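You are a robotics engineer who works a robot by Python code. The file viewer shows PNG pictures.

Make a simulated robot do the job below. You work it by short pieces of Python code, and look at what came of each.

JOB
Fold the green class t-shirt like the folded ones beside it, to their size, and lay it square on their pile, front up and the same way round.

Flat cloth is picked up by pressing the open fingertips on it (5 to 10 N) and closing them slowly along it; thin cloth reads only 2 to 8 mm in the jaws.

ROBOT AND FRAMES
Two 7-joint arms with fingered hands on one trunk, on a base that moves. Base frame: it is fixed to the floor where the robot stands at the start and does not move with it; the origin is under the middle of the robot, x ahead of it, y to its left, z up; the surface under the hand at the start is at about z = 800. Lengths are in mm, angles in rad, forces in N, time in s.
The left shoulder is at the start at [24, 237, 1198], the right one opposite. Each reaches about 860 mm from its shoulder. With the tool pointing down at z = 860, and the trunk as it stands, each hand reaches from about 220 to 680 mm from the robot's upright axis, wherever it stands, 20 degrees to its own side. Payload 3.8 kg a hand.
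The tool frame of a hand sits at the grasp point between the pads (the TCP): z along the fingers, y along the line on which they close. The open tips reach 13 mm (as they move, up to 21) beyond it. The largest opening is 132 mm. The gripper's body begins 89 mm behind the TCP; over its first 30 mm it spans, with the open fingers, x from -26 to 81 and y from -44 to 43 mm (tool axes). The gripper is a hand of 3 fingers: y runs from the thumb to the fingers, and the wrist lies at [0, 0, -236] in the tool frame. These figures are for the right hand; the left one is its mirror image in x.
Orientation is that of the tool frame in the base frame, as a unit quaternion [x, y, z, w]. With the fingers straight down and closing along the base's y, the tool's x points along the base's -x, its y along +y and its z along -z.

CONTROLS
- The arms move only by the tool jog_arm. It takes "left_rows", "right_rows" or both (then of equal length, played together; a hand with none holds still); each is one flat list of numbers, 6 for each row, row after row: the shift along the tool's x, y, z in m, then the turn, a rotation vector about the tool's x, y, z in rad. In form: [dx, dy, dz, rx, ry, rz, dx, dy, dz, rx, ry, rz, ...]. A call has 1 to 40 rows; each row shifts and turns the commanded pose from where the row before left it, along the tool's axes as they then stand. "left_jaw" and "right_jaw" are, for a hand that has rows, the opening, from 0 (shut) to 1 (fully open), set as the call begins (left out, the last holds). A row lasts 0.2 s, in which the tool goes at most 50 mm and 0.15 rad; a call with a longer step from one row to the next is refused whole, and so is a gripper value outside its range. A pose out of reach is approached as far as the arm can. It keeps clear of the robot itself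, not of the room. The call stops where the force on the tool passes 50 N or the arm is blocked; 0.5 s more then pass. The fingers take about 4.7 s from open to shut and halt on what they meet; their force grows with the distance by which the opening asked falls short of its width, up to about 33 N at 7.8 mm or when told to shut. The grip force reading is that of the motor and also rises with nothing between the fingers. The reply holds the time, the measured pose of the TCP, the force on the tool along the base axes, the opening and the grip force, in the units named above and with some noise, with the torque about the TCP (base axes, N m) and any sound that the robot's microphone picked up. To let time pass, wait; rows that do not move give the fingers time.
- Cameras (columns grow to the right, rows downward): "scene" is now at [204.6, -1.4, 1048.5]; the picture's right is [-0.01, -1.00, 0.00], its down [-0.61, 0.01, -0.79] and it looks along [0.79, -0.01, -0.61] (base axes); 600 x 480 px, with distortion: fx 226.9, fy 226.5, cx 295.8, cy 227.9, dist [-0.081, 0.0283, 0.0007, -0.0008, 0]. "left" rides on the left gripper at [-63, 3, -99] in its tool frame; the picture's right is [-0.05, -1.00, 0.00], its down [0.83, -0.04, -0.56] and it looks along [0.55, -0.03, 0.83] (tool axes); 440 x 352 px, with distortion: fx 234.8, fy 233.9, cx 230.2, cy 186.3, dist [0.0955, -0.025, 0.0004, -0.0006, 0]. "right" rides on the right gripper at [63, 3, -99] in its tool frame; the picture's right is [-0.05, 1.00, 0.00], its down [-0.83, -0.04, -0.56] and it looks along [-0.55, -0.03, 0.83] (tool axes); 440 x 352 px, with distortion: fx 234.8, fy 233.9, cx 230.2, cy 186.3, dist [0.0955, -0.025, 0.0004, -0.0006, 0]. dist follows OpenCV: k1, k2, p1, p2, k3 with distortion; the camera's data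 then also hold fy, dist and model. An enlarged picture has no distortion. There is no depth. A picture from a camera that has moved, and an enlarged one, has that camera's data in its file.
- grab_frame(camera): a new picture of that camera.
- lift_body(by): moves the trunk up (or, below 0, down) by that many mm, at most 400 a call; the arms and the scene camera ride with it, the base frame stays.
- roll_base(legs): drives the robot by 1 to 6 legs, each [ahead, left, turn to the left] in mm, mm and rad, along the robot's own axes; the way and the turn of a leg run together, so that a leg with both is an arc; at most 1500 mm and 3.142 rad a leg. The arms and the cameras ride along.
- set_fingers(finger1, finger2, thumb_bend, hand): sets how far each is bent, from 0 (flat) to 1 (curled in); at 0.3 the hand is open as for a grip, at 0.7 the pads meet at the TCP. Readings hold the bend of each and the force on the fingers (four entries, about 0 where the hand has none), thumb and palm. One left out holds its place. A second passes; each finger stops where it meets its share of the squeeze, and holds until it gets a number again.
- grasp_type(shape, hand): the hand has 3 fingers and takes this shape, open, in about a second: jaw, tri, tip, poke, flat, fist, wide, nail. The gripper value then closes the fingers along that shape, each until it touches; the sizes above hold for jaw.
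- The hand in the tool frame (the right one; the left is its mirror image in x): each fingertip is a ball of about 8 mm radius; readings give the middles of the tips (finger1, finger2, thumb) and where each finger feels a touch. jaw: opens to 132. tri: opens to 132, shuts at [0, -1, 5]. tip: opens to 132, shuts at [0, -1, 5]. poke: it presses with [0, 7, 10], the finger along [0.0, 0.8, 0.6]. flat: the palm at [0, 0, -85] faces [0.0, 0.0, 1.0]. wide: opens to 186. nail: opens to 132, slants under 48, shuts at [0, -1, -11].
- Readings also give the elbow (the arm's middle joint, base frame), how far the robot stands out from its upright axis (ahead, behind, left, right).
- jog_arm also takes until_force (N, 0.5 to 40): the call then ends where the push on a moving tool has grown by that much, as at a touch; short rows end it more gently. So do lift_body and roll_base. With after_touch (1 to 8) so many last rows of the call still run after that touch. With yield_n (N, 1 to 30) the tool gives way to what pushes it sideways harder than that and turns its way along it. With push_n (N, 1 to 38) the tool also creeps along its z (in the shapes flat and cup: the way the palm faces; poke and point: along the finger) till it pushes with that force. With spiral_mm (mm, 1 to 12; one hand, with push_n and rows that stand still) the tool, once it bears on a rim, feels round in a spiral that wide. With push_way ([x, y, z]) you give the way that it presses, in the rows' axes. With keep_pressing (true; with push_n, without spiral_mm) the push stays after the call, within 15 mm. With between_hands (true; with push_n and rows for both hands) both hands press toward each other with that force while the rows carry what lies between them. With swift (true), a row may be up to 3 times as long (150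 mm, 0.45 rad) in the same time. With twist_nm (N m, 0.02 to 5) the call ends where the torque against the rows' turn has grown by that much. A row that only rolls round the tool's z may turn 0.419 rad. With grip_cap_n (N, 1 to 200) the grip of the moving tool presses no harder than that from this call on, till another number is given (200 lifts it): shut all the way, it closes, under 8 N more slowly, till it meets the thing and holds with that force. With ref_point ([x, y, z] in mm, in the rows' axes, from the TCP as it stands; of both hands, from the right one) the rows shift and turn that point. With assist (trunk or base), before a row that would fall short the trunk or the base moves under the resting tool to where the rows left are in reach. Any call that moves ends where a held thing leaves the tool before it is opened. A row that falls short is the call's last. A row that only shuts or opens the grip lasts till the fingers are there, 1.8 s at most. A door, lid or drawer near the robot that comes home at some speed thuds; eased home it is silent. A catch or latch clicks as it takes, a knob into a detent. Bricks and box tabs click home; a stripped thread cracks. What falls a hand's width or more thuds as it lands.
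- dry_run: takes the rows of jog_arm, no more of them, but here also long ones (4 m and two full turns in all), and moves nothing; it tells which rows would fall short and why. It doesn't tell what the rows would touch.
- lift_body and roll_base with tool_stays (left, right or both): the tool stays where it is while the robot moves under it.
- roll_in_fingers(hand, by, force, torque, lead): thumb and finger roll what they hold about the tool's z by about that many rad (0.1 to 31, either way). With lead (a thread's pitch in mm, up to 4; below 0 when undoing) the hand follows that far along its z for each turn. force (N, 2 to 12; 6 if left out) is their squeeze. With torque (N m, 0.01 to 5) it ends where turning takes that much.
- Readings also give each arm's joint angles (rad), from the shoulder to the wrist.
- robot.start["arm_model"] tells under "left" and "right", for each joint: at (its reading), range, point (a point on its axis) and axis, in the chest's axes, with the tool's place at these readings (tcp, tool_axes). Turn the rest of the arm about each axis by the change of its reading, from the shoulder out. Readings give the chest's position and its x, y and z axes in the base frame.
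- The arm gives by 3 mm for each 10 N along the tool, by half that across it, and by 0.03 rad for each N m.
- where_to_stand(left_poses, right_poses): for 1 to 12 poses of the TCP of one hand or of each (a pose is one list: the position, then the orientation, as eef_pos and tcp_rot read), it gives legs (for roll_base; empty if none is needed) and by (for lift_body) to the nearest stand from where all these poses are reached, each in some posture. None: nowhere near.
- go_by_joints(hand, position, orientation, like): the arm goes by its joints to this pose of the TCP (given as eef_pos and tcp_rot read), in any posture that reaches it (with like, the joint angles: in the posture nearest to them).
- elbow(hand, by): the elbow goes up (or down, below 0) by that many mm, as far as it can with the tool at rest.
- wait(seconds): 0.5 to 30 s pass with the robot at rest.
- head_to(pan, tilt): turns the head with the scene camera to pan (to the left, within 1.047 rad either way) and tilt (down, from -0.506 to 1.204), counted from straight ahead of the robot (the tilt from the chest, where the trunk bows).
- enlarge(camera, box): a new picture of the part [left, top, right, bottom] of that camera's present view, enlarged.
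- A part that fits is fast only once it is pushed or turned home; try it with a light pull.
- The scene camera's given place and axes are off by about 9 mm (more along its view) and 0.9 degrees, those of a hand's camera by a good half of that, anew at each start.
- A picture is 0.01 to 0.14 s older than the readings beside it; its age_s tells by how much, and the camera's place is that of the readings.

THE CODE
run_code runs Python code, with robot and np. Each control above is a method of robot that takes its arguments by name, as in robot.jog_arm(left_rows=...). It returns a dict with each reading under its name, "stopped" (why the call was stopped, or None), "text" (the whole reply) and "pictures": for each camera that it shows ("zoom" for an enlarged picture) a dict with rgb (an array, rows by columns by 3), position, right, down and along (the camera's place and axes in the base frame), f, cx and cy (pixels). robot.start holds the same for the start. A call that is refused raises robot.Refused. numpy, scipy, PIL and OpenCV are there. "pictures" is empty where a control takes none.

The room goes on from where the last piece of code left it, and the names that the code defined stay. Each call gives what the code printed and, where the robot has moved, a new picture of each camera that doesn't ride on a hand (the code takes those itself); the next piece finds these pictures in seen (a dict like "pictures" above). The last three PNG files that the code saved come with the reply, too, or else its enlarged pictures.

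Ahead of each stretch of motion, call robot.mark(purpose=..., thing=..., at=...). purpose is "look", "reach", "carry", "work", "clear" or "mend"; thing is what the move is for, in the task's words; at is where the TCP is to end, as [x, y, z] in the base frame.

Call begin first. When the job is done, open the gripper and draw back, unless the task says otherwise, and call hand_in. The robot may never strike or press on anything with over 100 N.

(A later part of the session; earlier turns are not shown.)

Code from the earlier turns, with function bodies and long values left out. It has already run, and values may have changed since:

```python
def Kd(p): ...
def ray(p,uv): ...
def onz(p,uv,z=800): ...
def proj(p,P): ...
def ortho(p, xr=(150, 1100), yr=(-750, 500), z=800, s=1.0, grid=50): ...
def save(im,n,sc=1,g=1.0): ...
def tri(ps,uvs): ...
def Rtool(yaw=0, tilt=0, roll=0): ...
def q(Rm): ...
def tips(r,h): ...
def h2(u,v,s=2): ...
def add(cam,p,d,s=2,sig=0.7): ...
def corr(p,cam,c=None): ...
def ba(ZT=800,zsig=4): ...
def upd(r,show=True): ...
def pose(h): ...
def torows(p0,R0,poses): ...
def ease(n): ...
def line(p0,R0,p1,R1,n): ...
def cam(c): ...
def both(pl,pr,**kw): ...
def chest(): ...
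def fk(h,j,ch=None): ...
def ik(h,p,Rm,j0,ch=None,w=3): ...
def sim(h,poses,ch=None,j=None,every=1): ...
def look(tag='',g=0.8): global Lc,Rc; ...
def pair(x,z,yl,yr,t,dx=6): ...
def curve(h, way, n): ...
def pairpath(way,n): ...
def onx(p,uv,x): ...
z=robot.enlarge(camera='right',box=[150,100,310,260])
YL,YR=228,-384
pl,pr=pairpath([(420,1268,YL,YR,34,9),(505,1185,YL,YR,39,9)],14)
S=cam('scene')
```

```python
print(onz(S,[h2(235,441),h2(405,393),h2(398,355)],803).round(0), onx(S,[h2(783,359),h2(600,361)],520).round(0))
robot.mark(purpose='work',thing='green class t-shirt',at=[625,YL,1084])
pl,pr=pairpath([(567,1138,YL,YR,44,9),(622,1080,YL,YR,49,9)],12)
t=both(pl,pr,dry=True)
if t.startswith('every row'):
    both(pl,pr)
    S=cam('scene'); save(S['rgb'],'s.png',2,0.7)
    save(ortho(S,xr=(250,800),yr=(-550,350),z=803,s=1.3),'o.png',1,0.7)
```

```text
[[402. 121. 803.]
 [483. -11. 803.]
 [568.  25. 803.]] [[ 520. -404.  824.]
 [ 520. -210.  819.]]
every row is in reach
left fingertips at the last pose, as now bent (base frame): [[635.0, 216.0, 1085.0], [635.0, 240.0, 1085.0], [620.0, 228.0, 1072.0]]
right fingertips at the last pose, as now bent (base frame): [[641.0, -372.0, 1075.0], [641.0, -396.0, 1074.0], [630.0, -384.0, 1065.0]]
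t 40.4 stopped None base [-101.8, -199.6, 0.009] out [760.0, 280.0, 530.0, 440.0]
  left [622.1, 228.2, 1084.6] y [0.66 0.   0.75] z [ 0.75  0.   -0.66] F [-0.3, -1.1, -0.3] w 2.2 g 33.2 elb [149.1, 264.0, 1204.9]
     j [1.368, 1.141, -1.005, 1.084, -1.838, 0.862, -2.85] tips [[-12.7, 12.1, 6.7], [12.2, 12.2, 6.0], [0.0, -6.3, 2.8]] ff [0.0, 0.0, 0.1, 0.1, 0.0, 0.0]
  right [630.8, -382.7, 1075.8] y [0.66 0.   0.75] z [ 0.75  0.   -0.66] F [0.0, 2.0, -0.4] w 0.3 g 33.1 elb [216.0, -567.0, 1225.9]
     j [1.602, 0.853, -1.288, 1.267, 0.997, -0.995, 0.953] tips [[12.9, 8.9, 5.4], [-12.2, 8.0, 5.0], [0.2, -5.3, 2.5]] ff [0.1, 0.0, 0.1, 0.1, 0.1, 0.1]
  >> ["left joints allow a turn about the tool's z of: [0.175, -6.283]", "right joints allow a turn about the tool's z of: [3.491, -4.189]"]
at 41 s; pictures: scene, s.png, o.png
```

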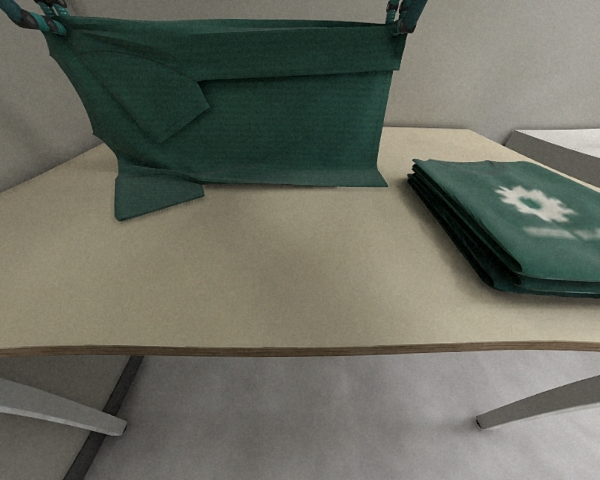

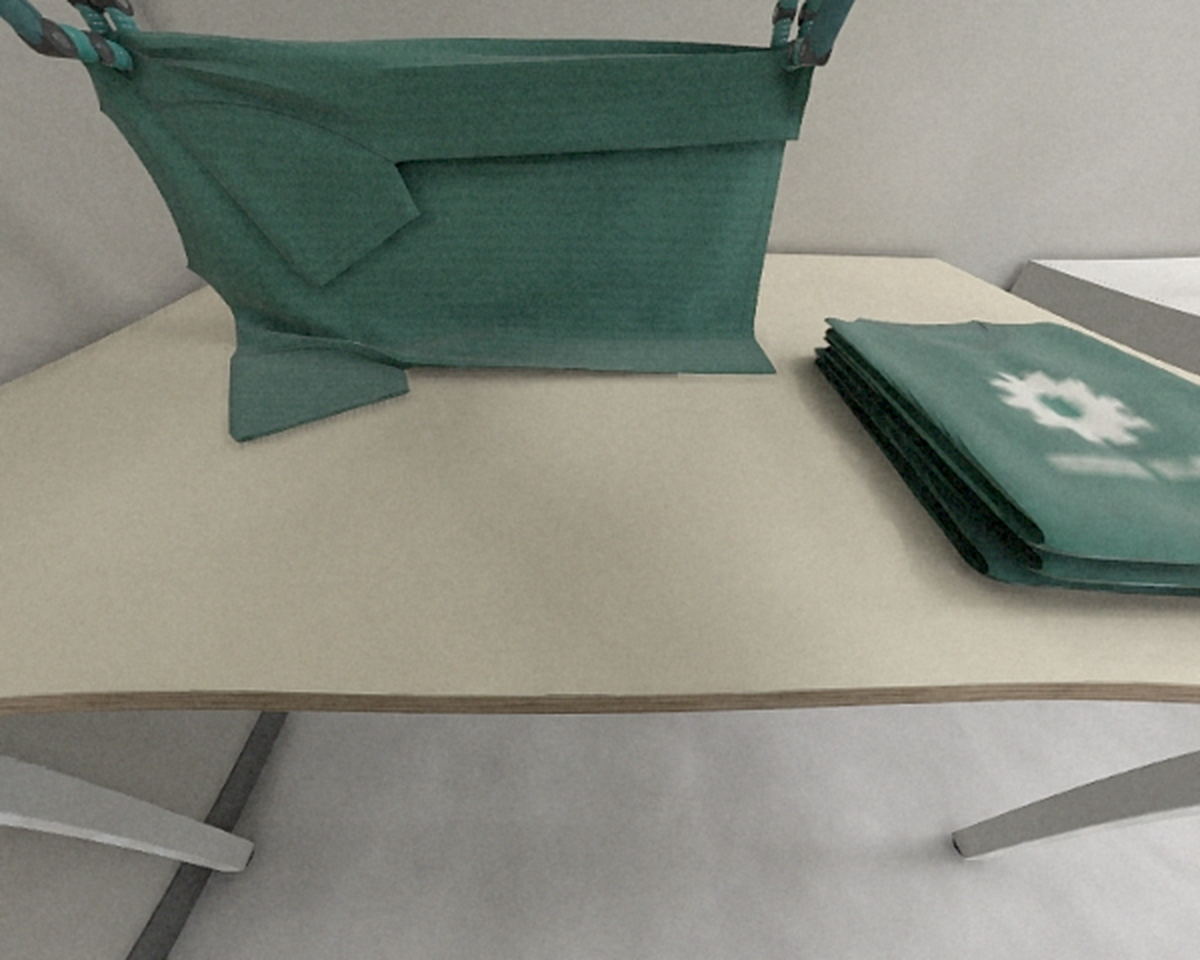

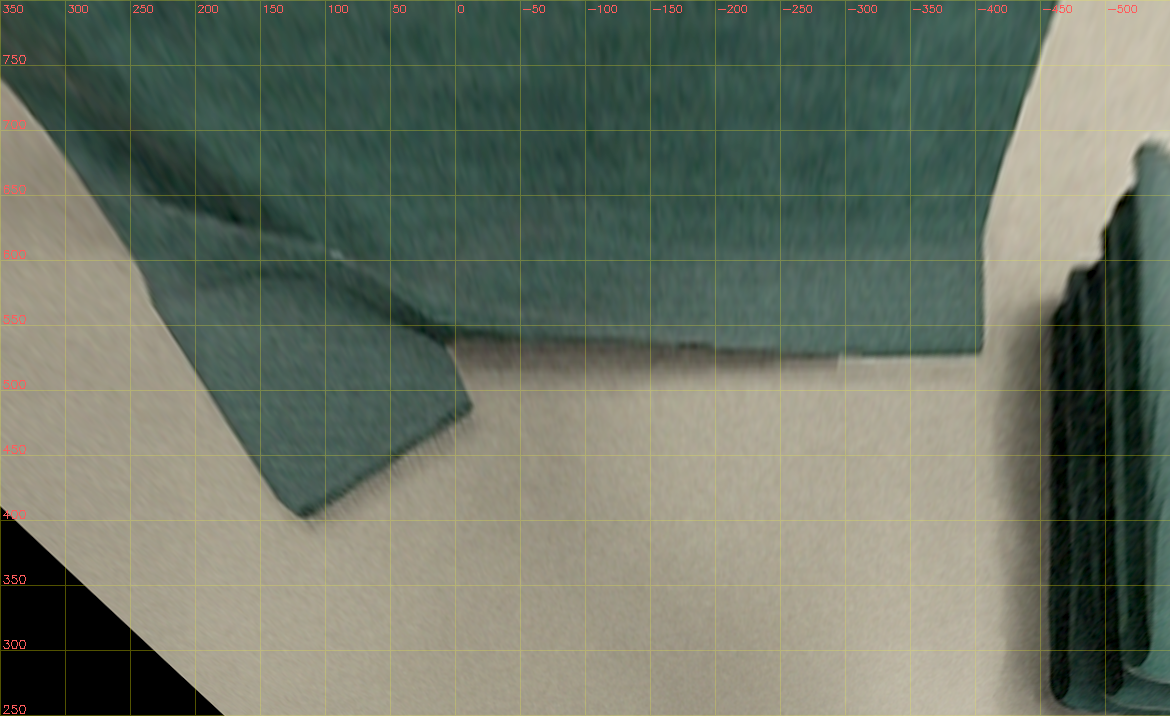

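```python
z=robot.enlarge(camera='scene',box=[70,100,240,236]); save(z['pictures']['zoom']['rgb'],'z1.png',2,0.55)
z=robot.enlarge(camera='scene',box=[10,0,230,176]); save(z['pictures']['zoom']['rgb'],'z2.png',2,0.55)
look()
```

```text
at 42 s; pictures: z1.png, z2.png, h.png
```

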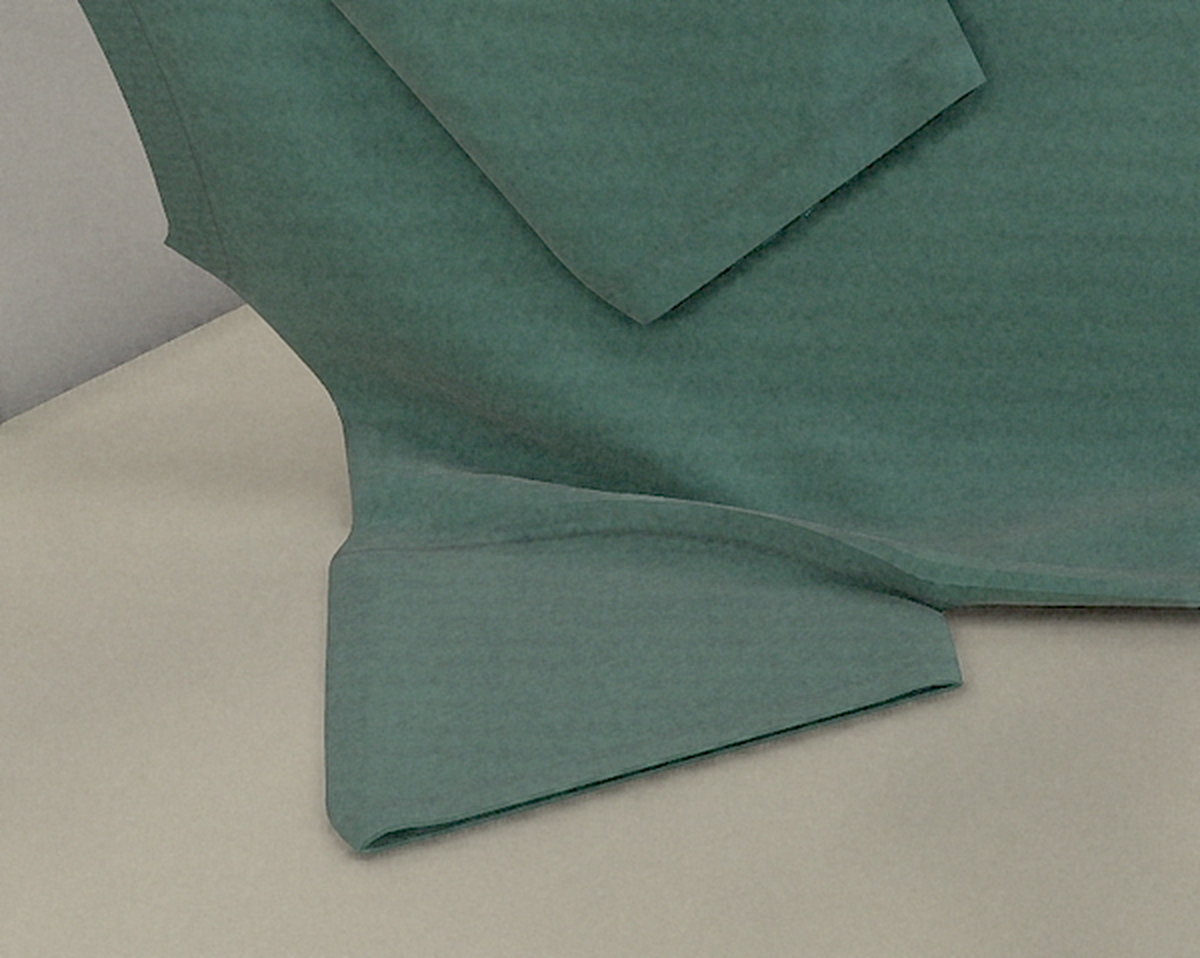

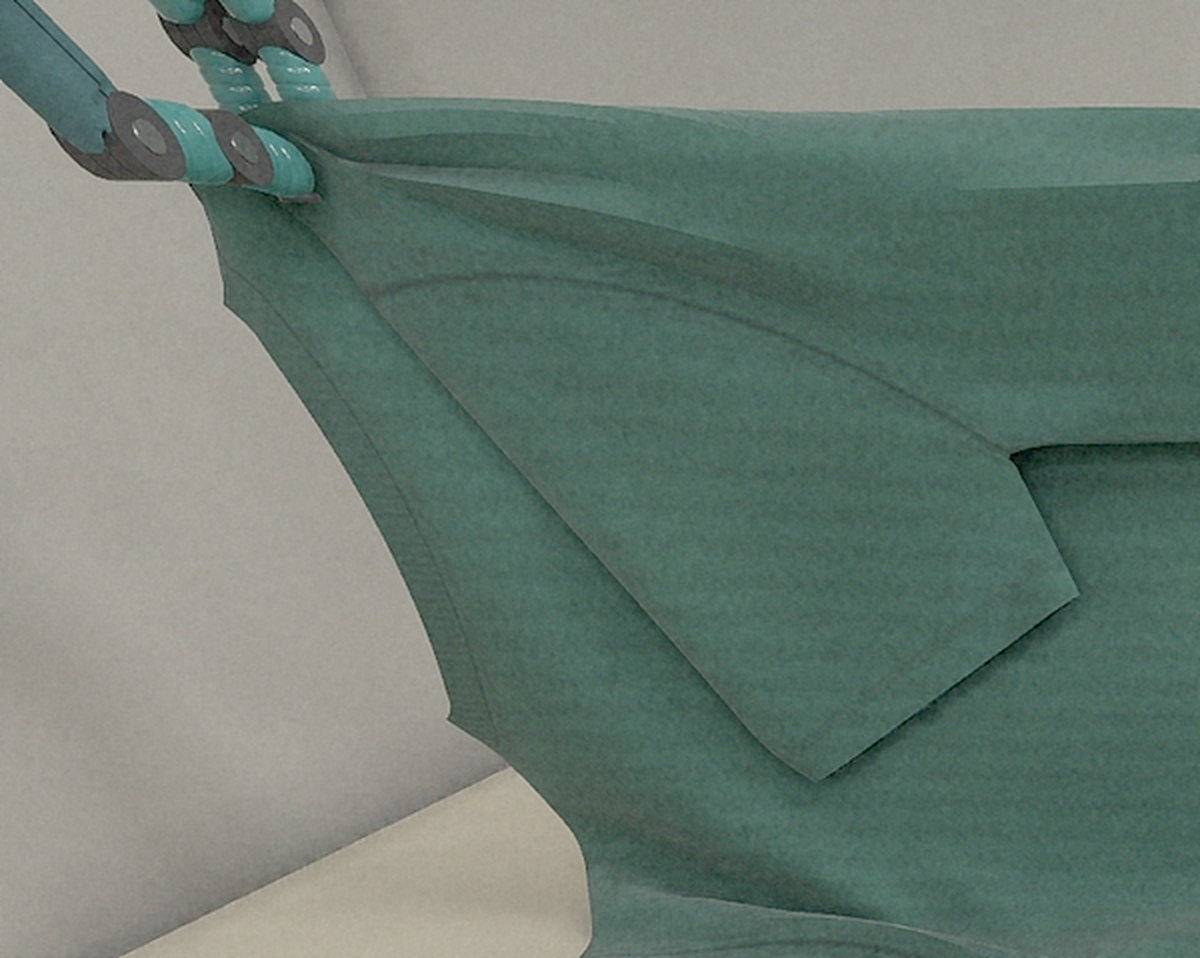

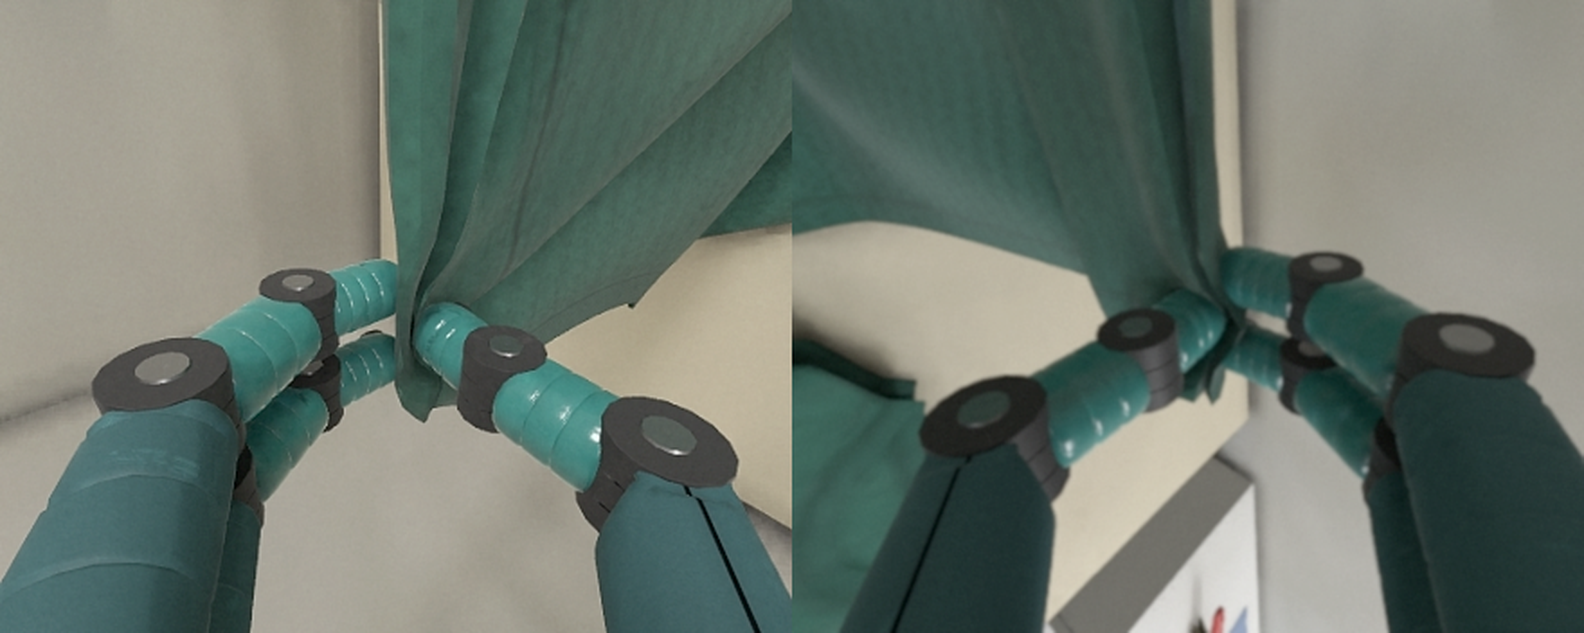

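```python
robot.mark(purpose='work',thing='green class t-shirt',at=[450,YL,892])
pl,pr=pairpath([(590,1025,YL,YR,46,7),(505,942,YL,YR,40,4),(450,888,YL,YR,35,2)],18)
t=both(pl,pr,dry=True)
if t.startswith('every row'):
    both(pl,pr)
    S=cam('scene'); save(S['rgb'],'s.png',2,0.6)
    look()
```

```text
every row is in reach
left fingertips at the last pose, as now bent (base frame): [[463.0, 217.0, 890.0], [463.0, 241.0, 890.0], [447.0, 229.0, 882.0]]
right fingertips at the last pose, as now bent (base frame): [[463.0, -373.0, 880.0], [462.0, -397.0, 879.0], [451.0, -384.0, 874.0]]
t 46.0 stopped None base [-101.8, -199.6, 0.009] out [580.0, 280.0, 600.0, 510.0]
  left [450.2, 228.1, 890.6] y [0.82 0.   0.57] z [ 0.57 -0.   -0.82] F [-0.2, -1.4, -0.5] w 2.2 g 33.2 elb [50.9, 333.9, 1178.9]
     j [0.979, 1.431, -1.129, 1.695, -2.019, 0.738, -2.424] tips [[-12.7, 12.1, 6.7], [12.2, 12.2, 6.0], [-0.3, -7.6, 3.6]] ff [0.0, 0.0, 0.1, 0.1, 0.0, 0.0]
  right [452.9, -384.5, 882.6] y [ 0.82 -0.    0.58] z [ 0.58 -0.   -0.82] F [0.2, 1.7, -0.2] w 0.3 g 32.9 elb [176.1, -634.1, 1159.1]
     j [1.311, 1.012, -1.405, 1.871, 0.766, -1.117, 1.395] tips [[12.9, 8.9, 5.4], [-12.2, 8.0, 5.0], [0.2, -5.3, 2.5]] ff [0.0, 0.1, 0.1, 0.0, 0.0, 0.0]
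  >> ["left joints allow a turn about the tool's z of: [0.698, -6.283]", "right joints allow a turn about the tool's z of: [3.142, -5.236]"]
at 47 s; pictures: scene, s.png, h.png
```

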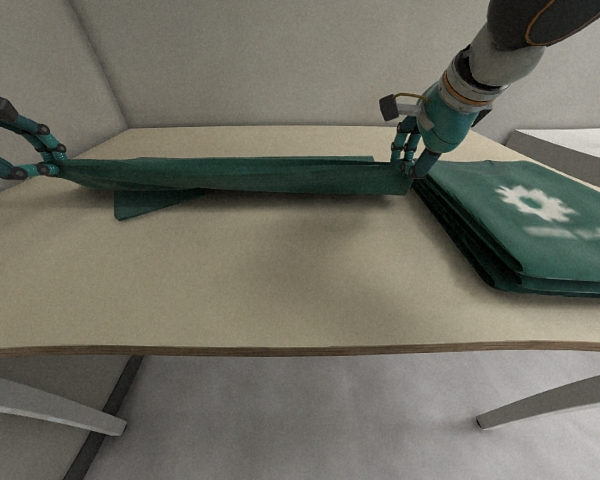

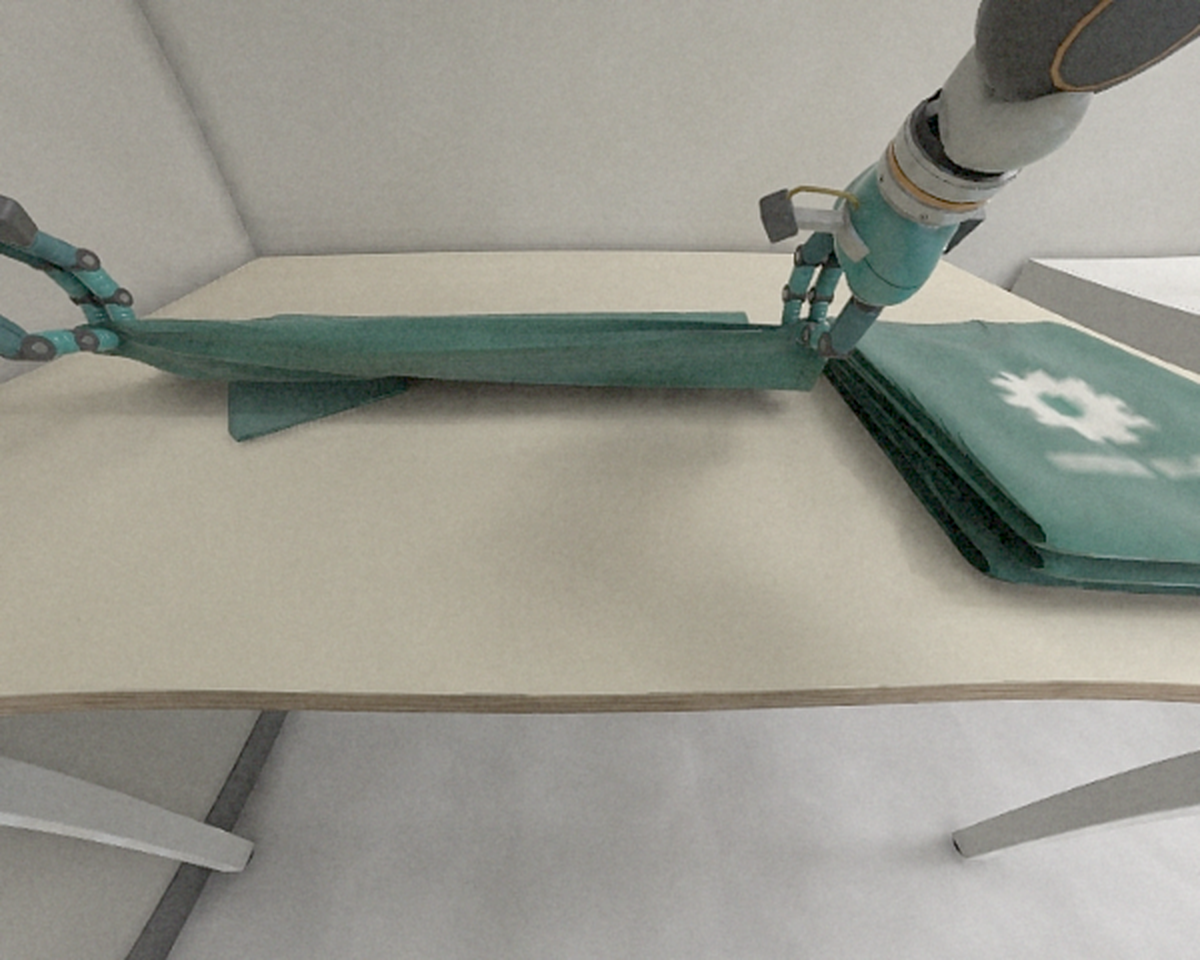

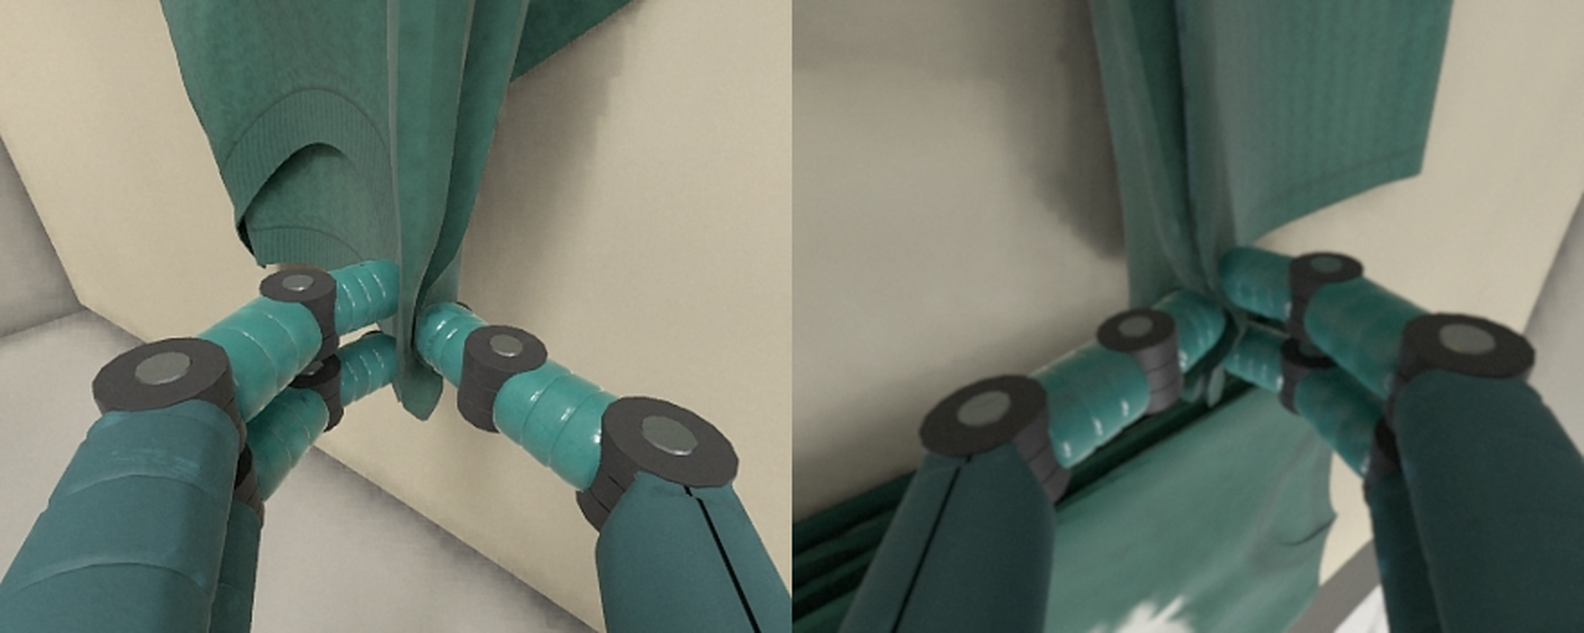

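```python
print(tri([S,Rc],[h2(746,316),h2(1420-792,175,1.8)]))
print(onz(S,[h2(745,313),h2(550,313),h2(400,314),h2(280,316)],815).round(0))
robot.mark(purpose='work',thing='green class t-shirt',at=[378,YL,832])
pl,pr=pairpath([(415,850,YL,YR,31,1),(378,828,YL,YR,28,0)],10)
both(pl,pr)
S=cam('scene'); save(S['rgb'],'s.png',2,0.6)
save(ortho(S,xr=(250,800),yr=(-550,350),z=810,s=1.3),'o.png',1,0.6)
look()
```

```text
(array([ 649.438, -398.626,  818.399]), [array([-0.5, -0.2]), array([-1. ,  1.4])])
[[ 667. -404.  815.]
 [ 660. -147.  815.]
 [ 661.   52.  815.]
 [ 662.  218.  815.]]
t 49.1 stopped None base [-101.8, -199.6, 0.009] out [510.0, 280.0, 610.0, 520.0]
  left [378.5, 228.6, 833.2] y [ 0.88 -0.    0.47] z [ 0.47  0.   -0.88] F [0.1, -1.0, -0.2] w 2.2 g 32.6 elb [26.1, 344.0, 1176.1]
     j [0.859, 1.487, -1.169, 1.822, -2.077, 0.726, -2.34] tips [[-12.7, 12.1, 6.7], [12.2, 12.2, 6.0], [-0.3, -7.6, 3.6]] ff [0.0, 0.1, 0.0, 0.0, 0.1, 0.1]
  right [378.4, -383.7, 823.7] y [ 0.88 -0.    0.47] z [ 0.47 -0.   -0.88] F [0.2, 1.9, 0.1] w 0.3 g 33.3 elb [163.1, -644.0, 1136.0]
     j [1.215, 1.018, -1.457, 1.993, 0.742, -1.157, 1.48] tips [[12.9, 8.9, 5.4], [-12.2, 8.0, 5.0], [0.2, -5.3, 2.5]] ff [0.0, 0.0, 0.0, 0.1, 0.0, 0.0]
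  >> ["left joints allow a turn about the tool's z of: [0.698, -6.283]", "right joints allow a turn about the tool's z of: [2.967, -5.411]"]
at 49 s; pictures: scene, s.png, o.png, h.png
```

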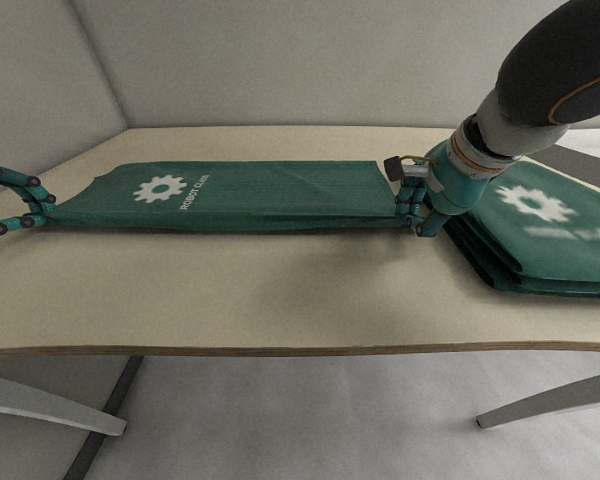

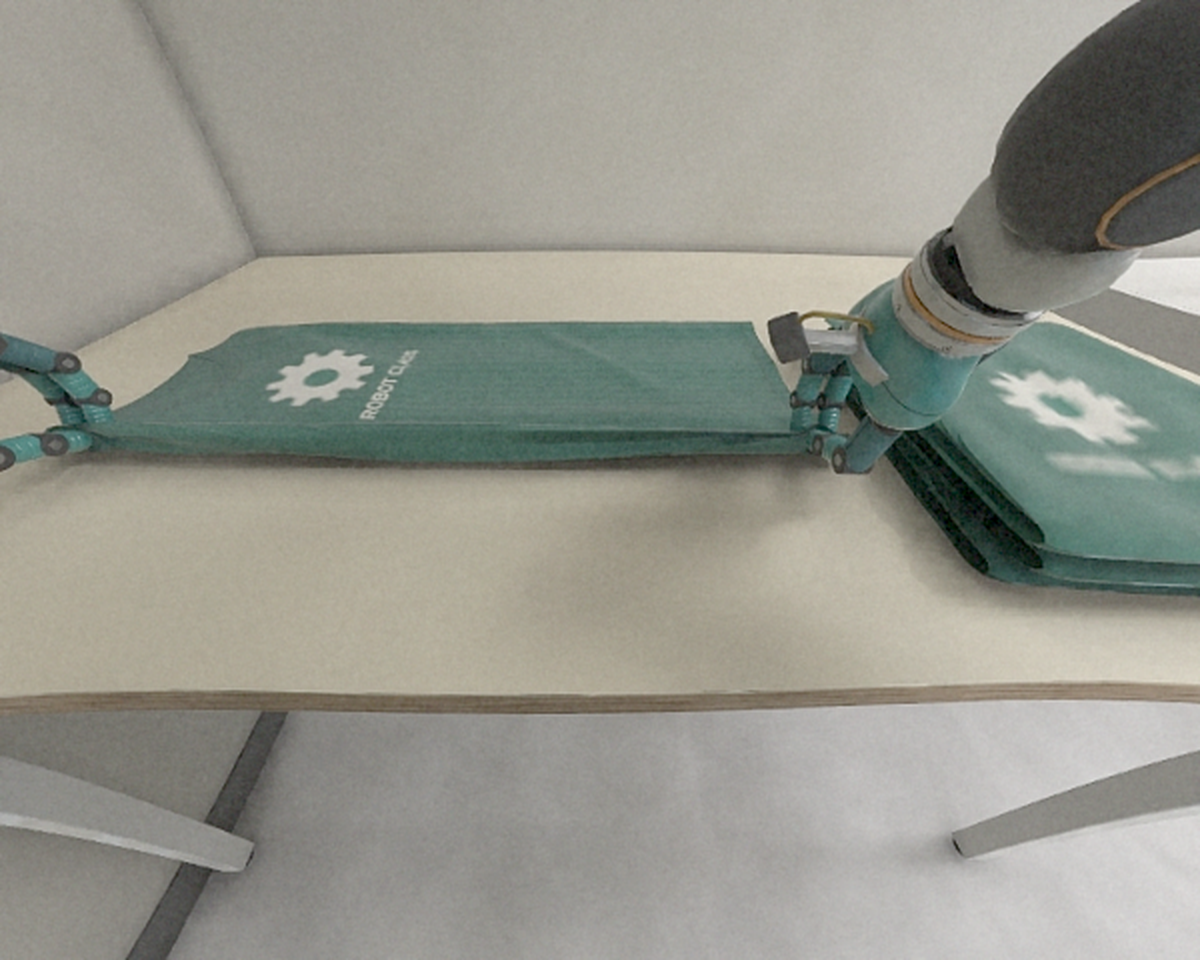

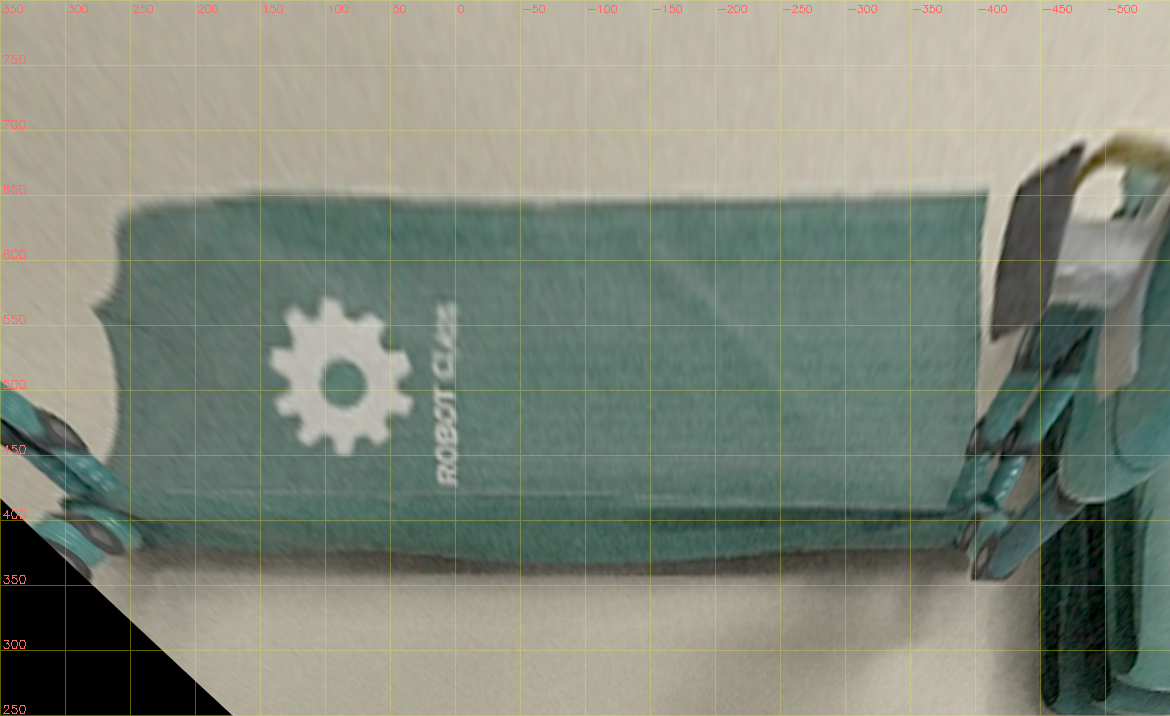

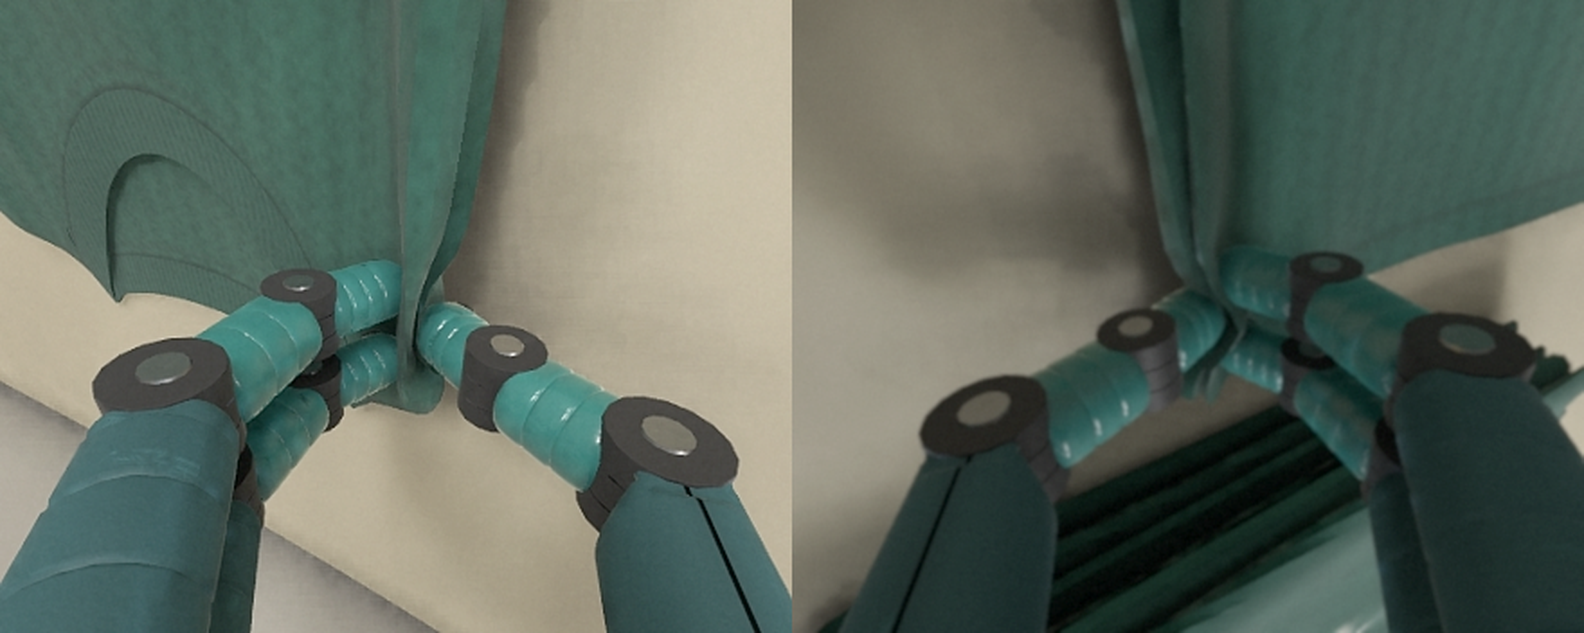

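```python
robot.mark(purpose='work',thing='green class t-shirt',at=[373,YL-1,831])
a,b=pair(373,827,YL-1,YR+2,28,-2)
both(line(*pose('left'),*a,2),line(*pose('right'),*b,2))
robot.mark(purpose='clear',thing='green class t-shirt',at=[325,YL,905])
def rel(h,steps):
    p,Rm=pose(h); return [(p+np.array(s,float),Rm) for s in steps]
steps=[(0,0,0),(0,0,0),(-1,0,1),(-2,0,2),(-3,0,3),(-5,0,5),(-9,0,10),(-16,0,19),(-25,0,33),(-35,0,50),(-43,0,65),(-48,0,75)]
both(rel('left',steps),rel('right',steps),left_jaw=0.3,right_jaw=0.3)
S=cam('scene'); save(S['rgb'],'s.png',2,0.6)
save(ortho(S,xr=(250,800),yr=(-550,350),z=808,s=1.3),'o.png',1,0.6)
look()
```

```text
t 50.6 stopped None base [-101.8, -199.6, 0.009] out [510.0, 280.0, 610.0, 520.0]
  left [372.2, 227.5, 827.7] y [0.89 0.   0.46] z [ 0.46  0.   -0.89] F [0.2, -0.9, -0.3] w 2.2 g 32.7 elb [24.0, 344.9, 1175.2]
     j [0.846, 1.489, -1.173, 1.834, -2.091, 0.724, -2.327] tips [[-12.7, 12.1, 6.7], [12.2, 12.2, 6.0], [-0.3, -7.6, 3.6]] ff [0.0, 0.0, 0.0, 0.1, 0.1, 0.0]
  right [370.6, -381.9, 819.2] y [ 0.88 -0.    0.47] z [ 0.47 -0.   -0.88] F [0.1, 1.1, 0.4] w 0.3 g 33.1 elb [162.0, -644.0, 1131.8]
     j [1.199, 1.014, -1.459, 2.012, 0.717, -1.169, 1.501] tips [[12.9, 8.9, 5.4], [-12.2, 8.0, 5.0], [0.2, -5.3, 2.5]] ff [0.0, 0.1, 0.1, 0.1, 0.0, 0.0]
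  >> ["left joints allow a turn about the tool's z of: [0.698, -6.283]", "right joints allow a turn about the tool's z of: [2.967, -5.411]"]
t 54.2 stopped None base [-101.8, -199.6, 0.009] out [470.0, 280.0, 630.0, 540.0]
  left [323.7, 227.5, 902.8] y [ 0.89 -0.    0.47] z [ 0.47  0.   -0.89] F [-0.1, 0.3, -0.2] w 39.8 g 0.0 elb [-25.2, 354.0, 1239.9]
     j [0.86, 1.742, -1.114, 2.093, -1.983, 0.759, -2.304] tips [[-12.2, 28.0, 4.6], [12.3, 28.2, 5.2], [-0.7, -28.8, 4.0]] ff [0.0, 0.1, 0.0, 0.1, 0.0, 0.1]
  right [322.4, -382.6, 894.6] y [ 0.88 -0.    0.47] z [ 0.47 -0.   -0.88] F [0.1, 0.2, 0.0] w 39.8 g 0.1 elb [150.0, -666.1, 1175.0]
     j [1.29, 1.147, -1.395, 2.295, 0.833, -1.326, 1.576] tips [[11.7, 28.0, 5.2], [-11.6, 27.6, 4.6], [0.0, -28.7, 3.7]] ff [0.0, 0.0, 0.0, 0.0, 0.1, 0.0]
  >> ["left joints allow a turn about the tool's z of: [0.698, -5.411]", "right joints allow a turn about the tool's z of: [2.443, -5.411]"]
at 54 s; pictures: scene, s.png, o.png, h.png
```

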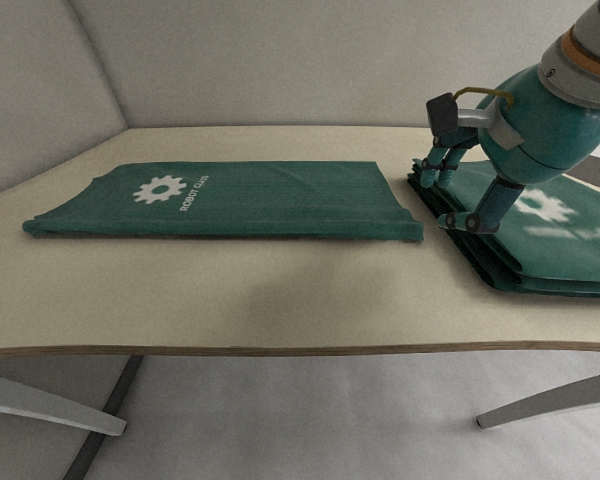

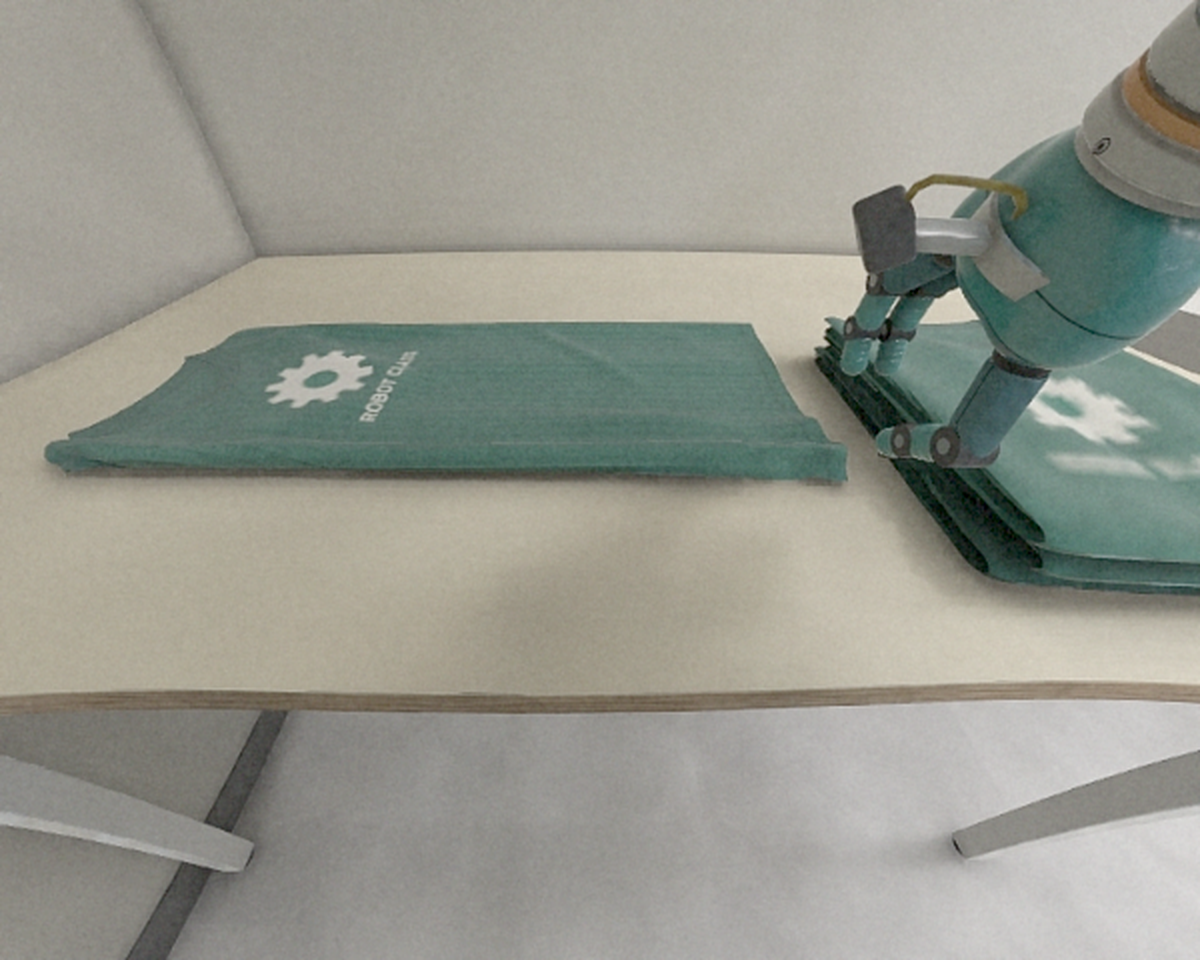

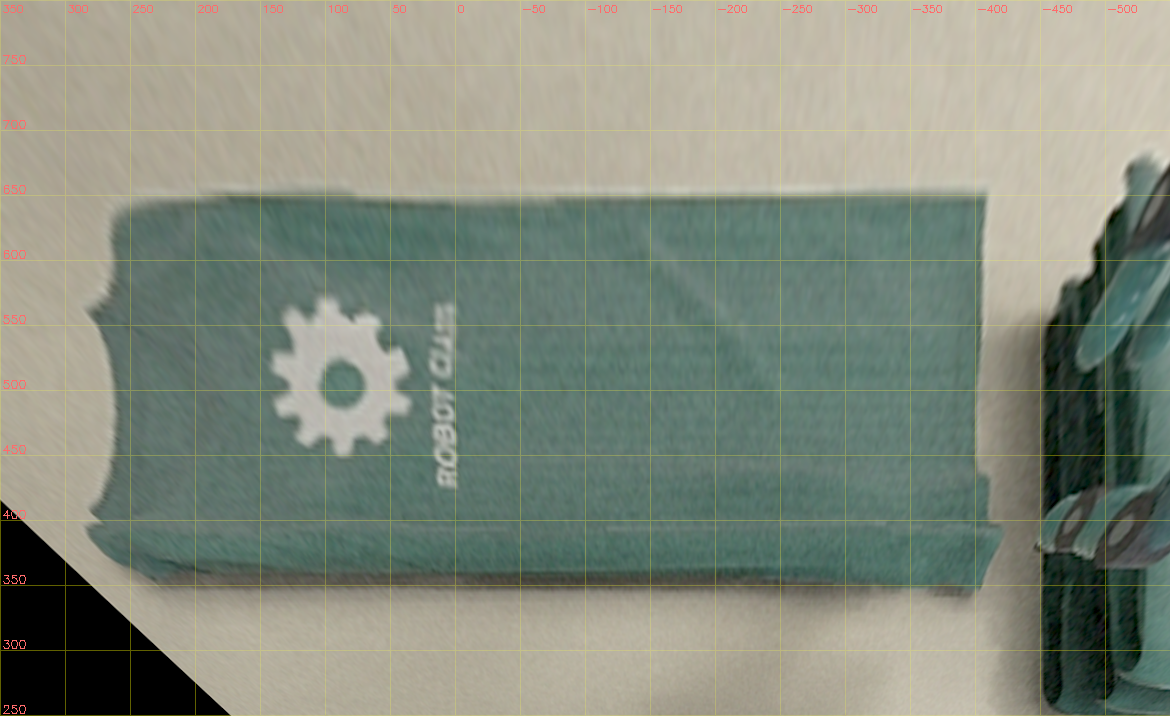

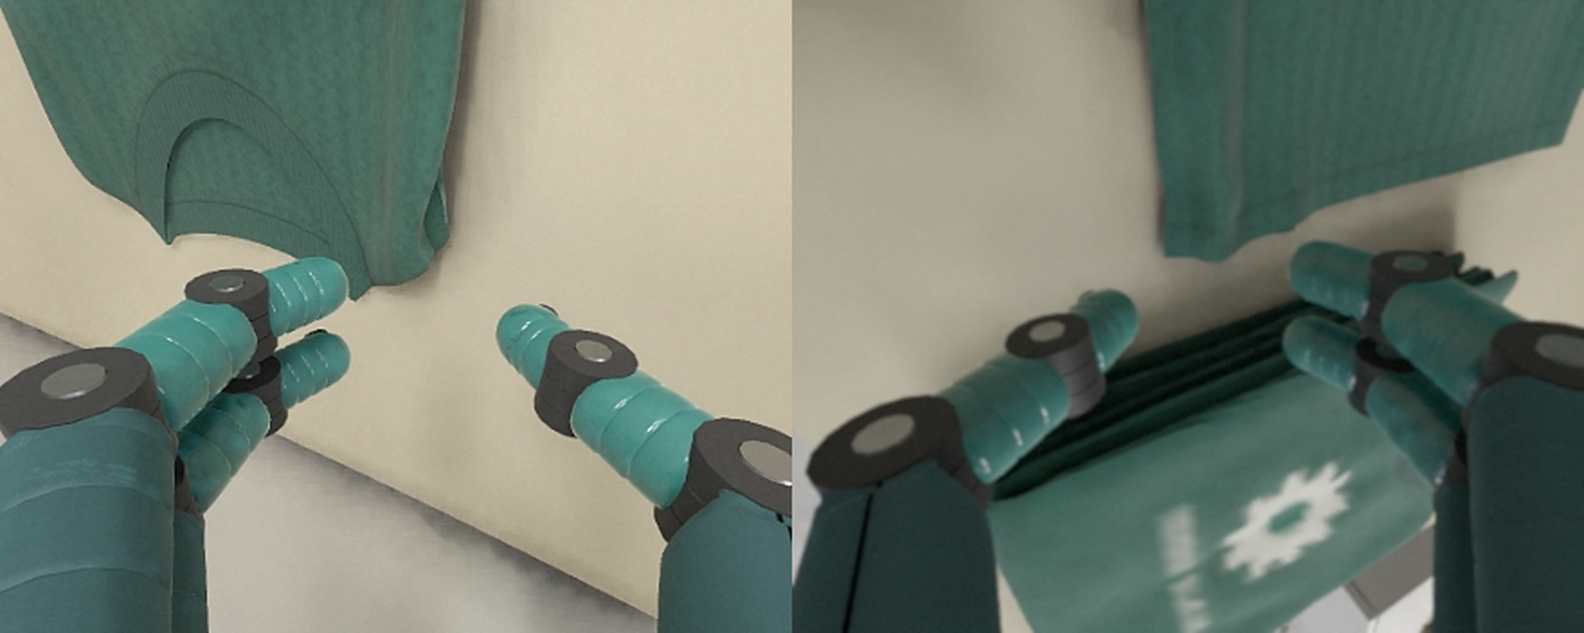

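```python
ZL=corr(robot.enlarge(camera='left',box=[150,70,280,174])['pictures']['zoom'],'left'); save(ZL['rgb'],'z1.png',2,0.6)
ZA=corr(robot.enlarge(camera='scene',box=[10,190,110,270])['pictures']['zoom'],'scene')
ZB=corr(robot.enlarge(camera='scene',box=[350,180,450,260])['pictures']['zoom'],'scene')
save(np.hstack([ZA['rgb'],ZB['rgb']]),'z2.png',1.4,0.55)
print('collar far',tri([S,Lc],[h2(185,357),h2(168,243,1.8)]))
print('hem far',tri([S,Rc],[h2(751,324),h2(1563-792,143,1.8)]))
print('hem near',tri([S,Rc],[h2(847,481),h2(1166-792,256,1.8)]))
print('hem ridge',tri([S,Rc],[h2(845,444),h2(1222-792,262,1.8)]))
save(np.hstack([ortho(Lc,xr=(300,700),yr=(100,350),z=810,s=2),ortho(Rc,xr=(300,700),yr=(-480,-230),z=810,s=2)]),'o.png',1,0.6)
```

```text
collar far (array([566.29 , 286.159, 809.095]), [array([ 0.2, -1.7]), array([4. , 0.1])])
hem far (array([ 608.709, -394.614,  823.642]), [array([0.1, 0.3]), array([ 1.1, -0.3])])
hem near (array([ 342.604, -399.361,  811.65 ]), [array([-0.5, -0.1]), array([-0.2,  0.9])])
hem ridge (array([ 359.084, -397.237,  835.048]), [array([0., 0.]), array([ 0., -0.])])
at 54 s; pictures: z1.png, z2.png, o.png
```

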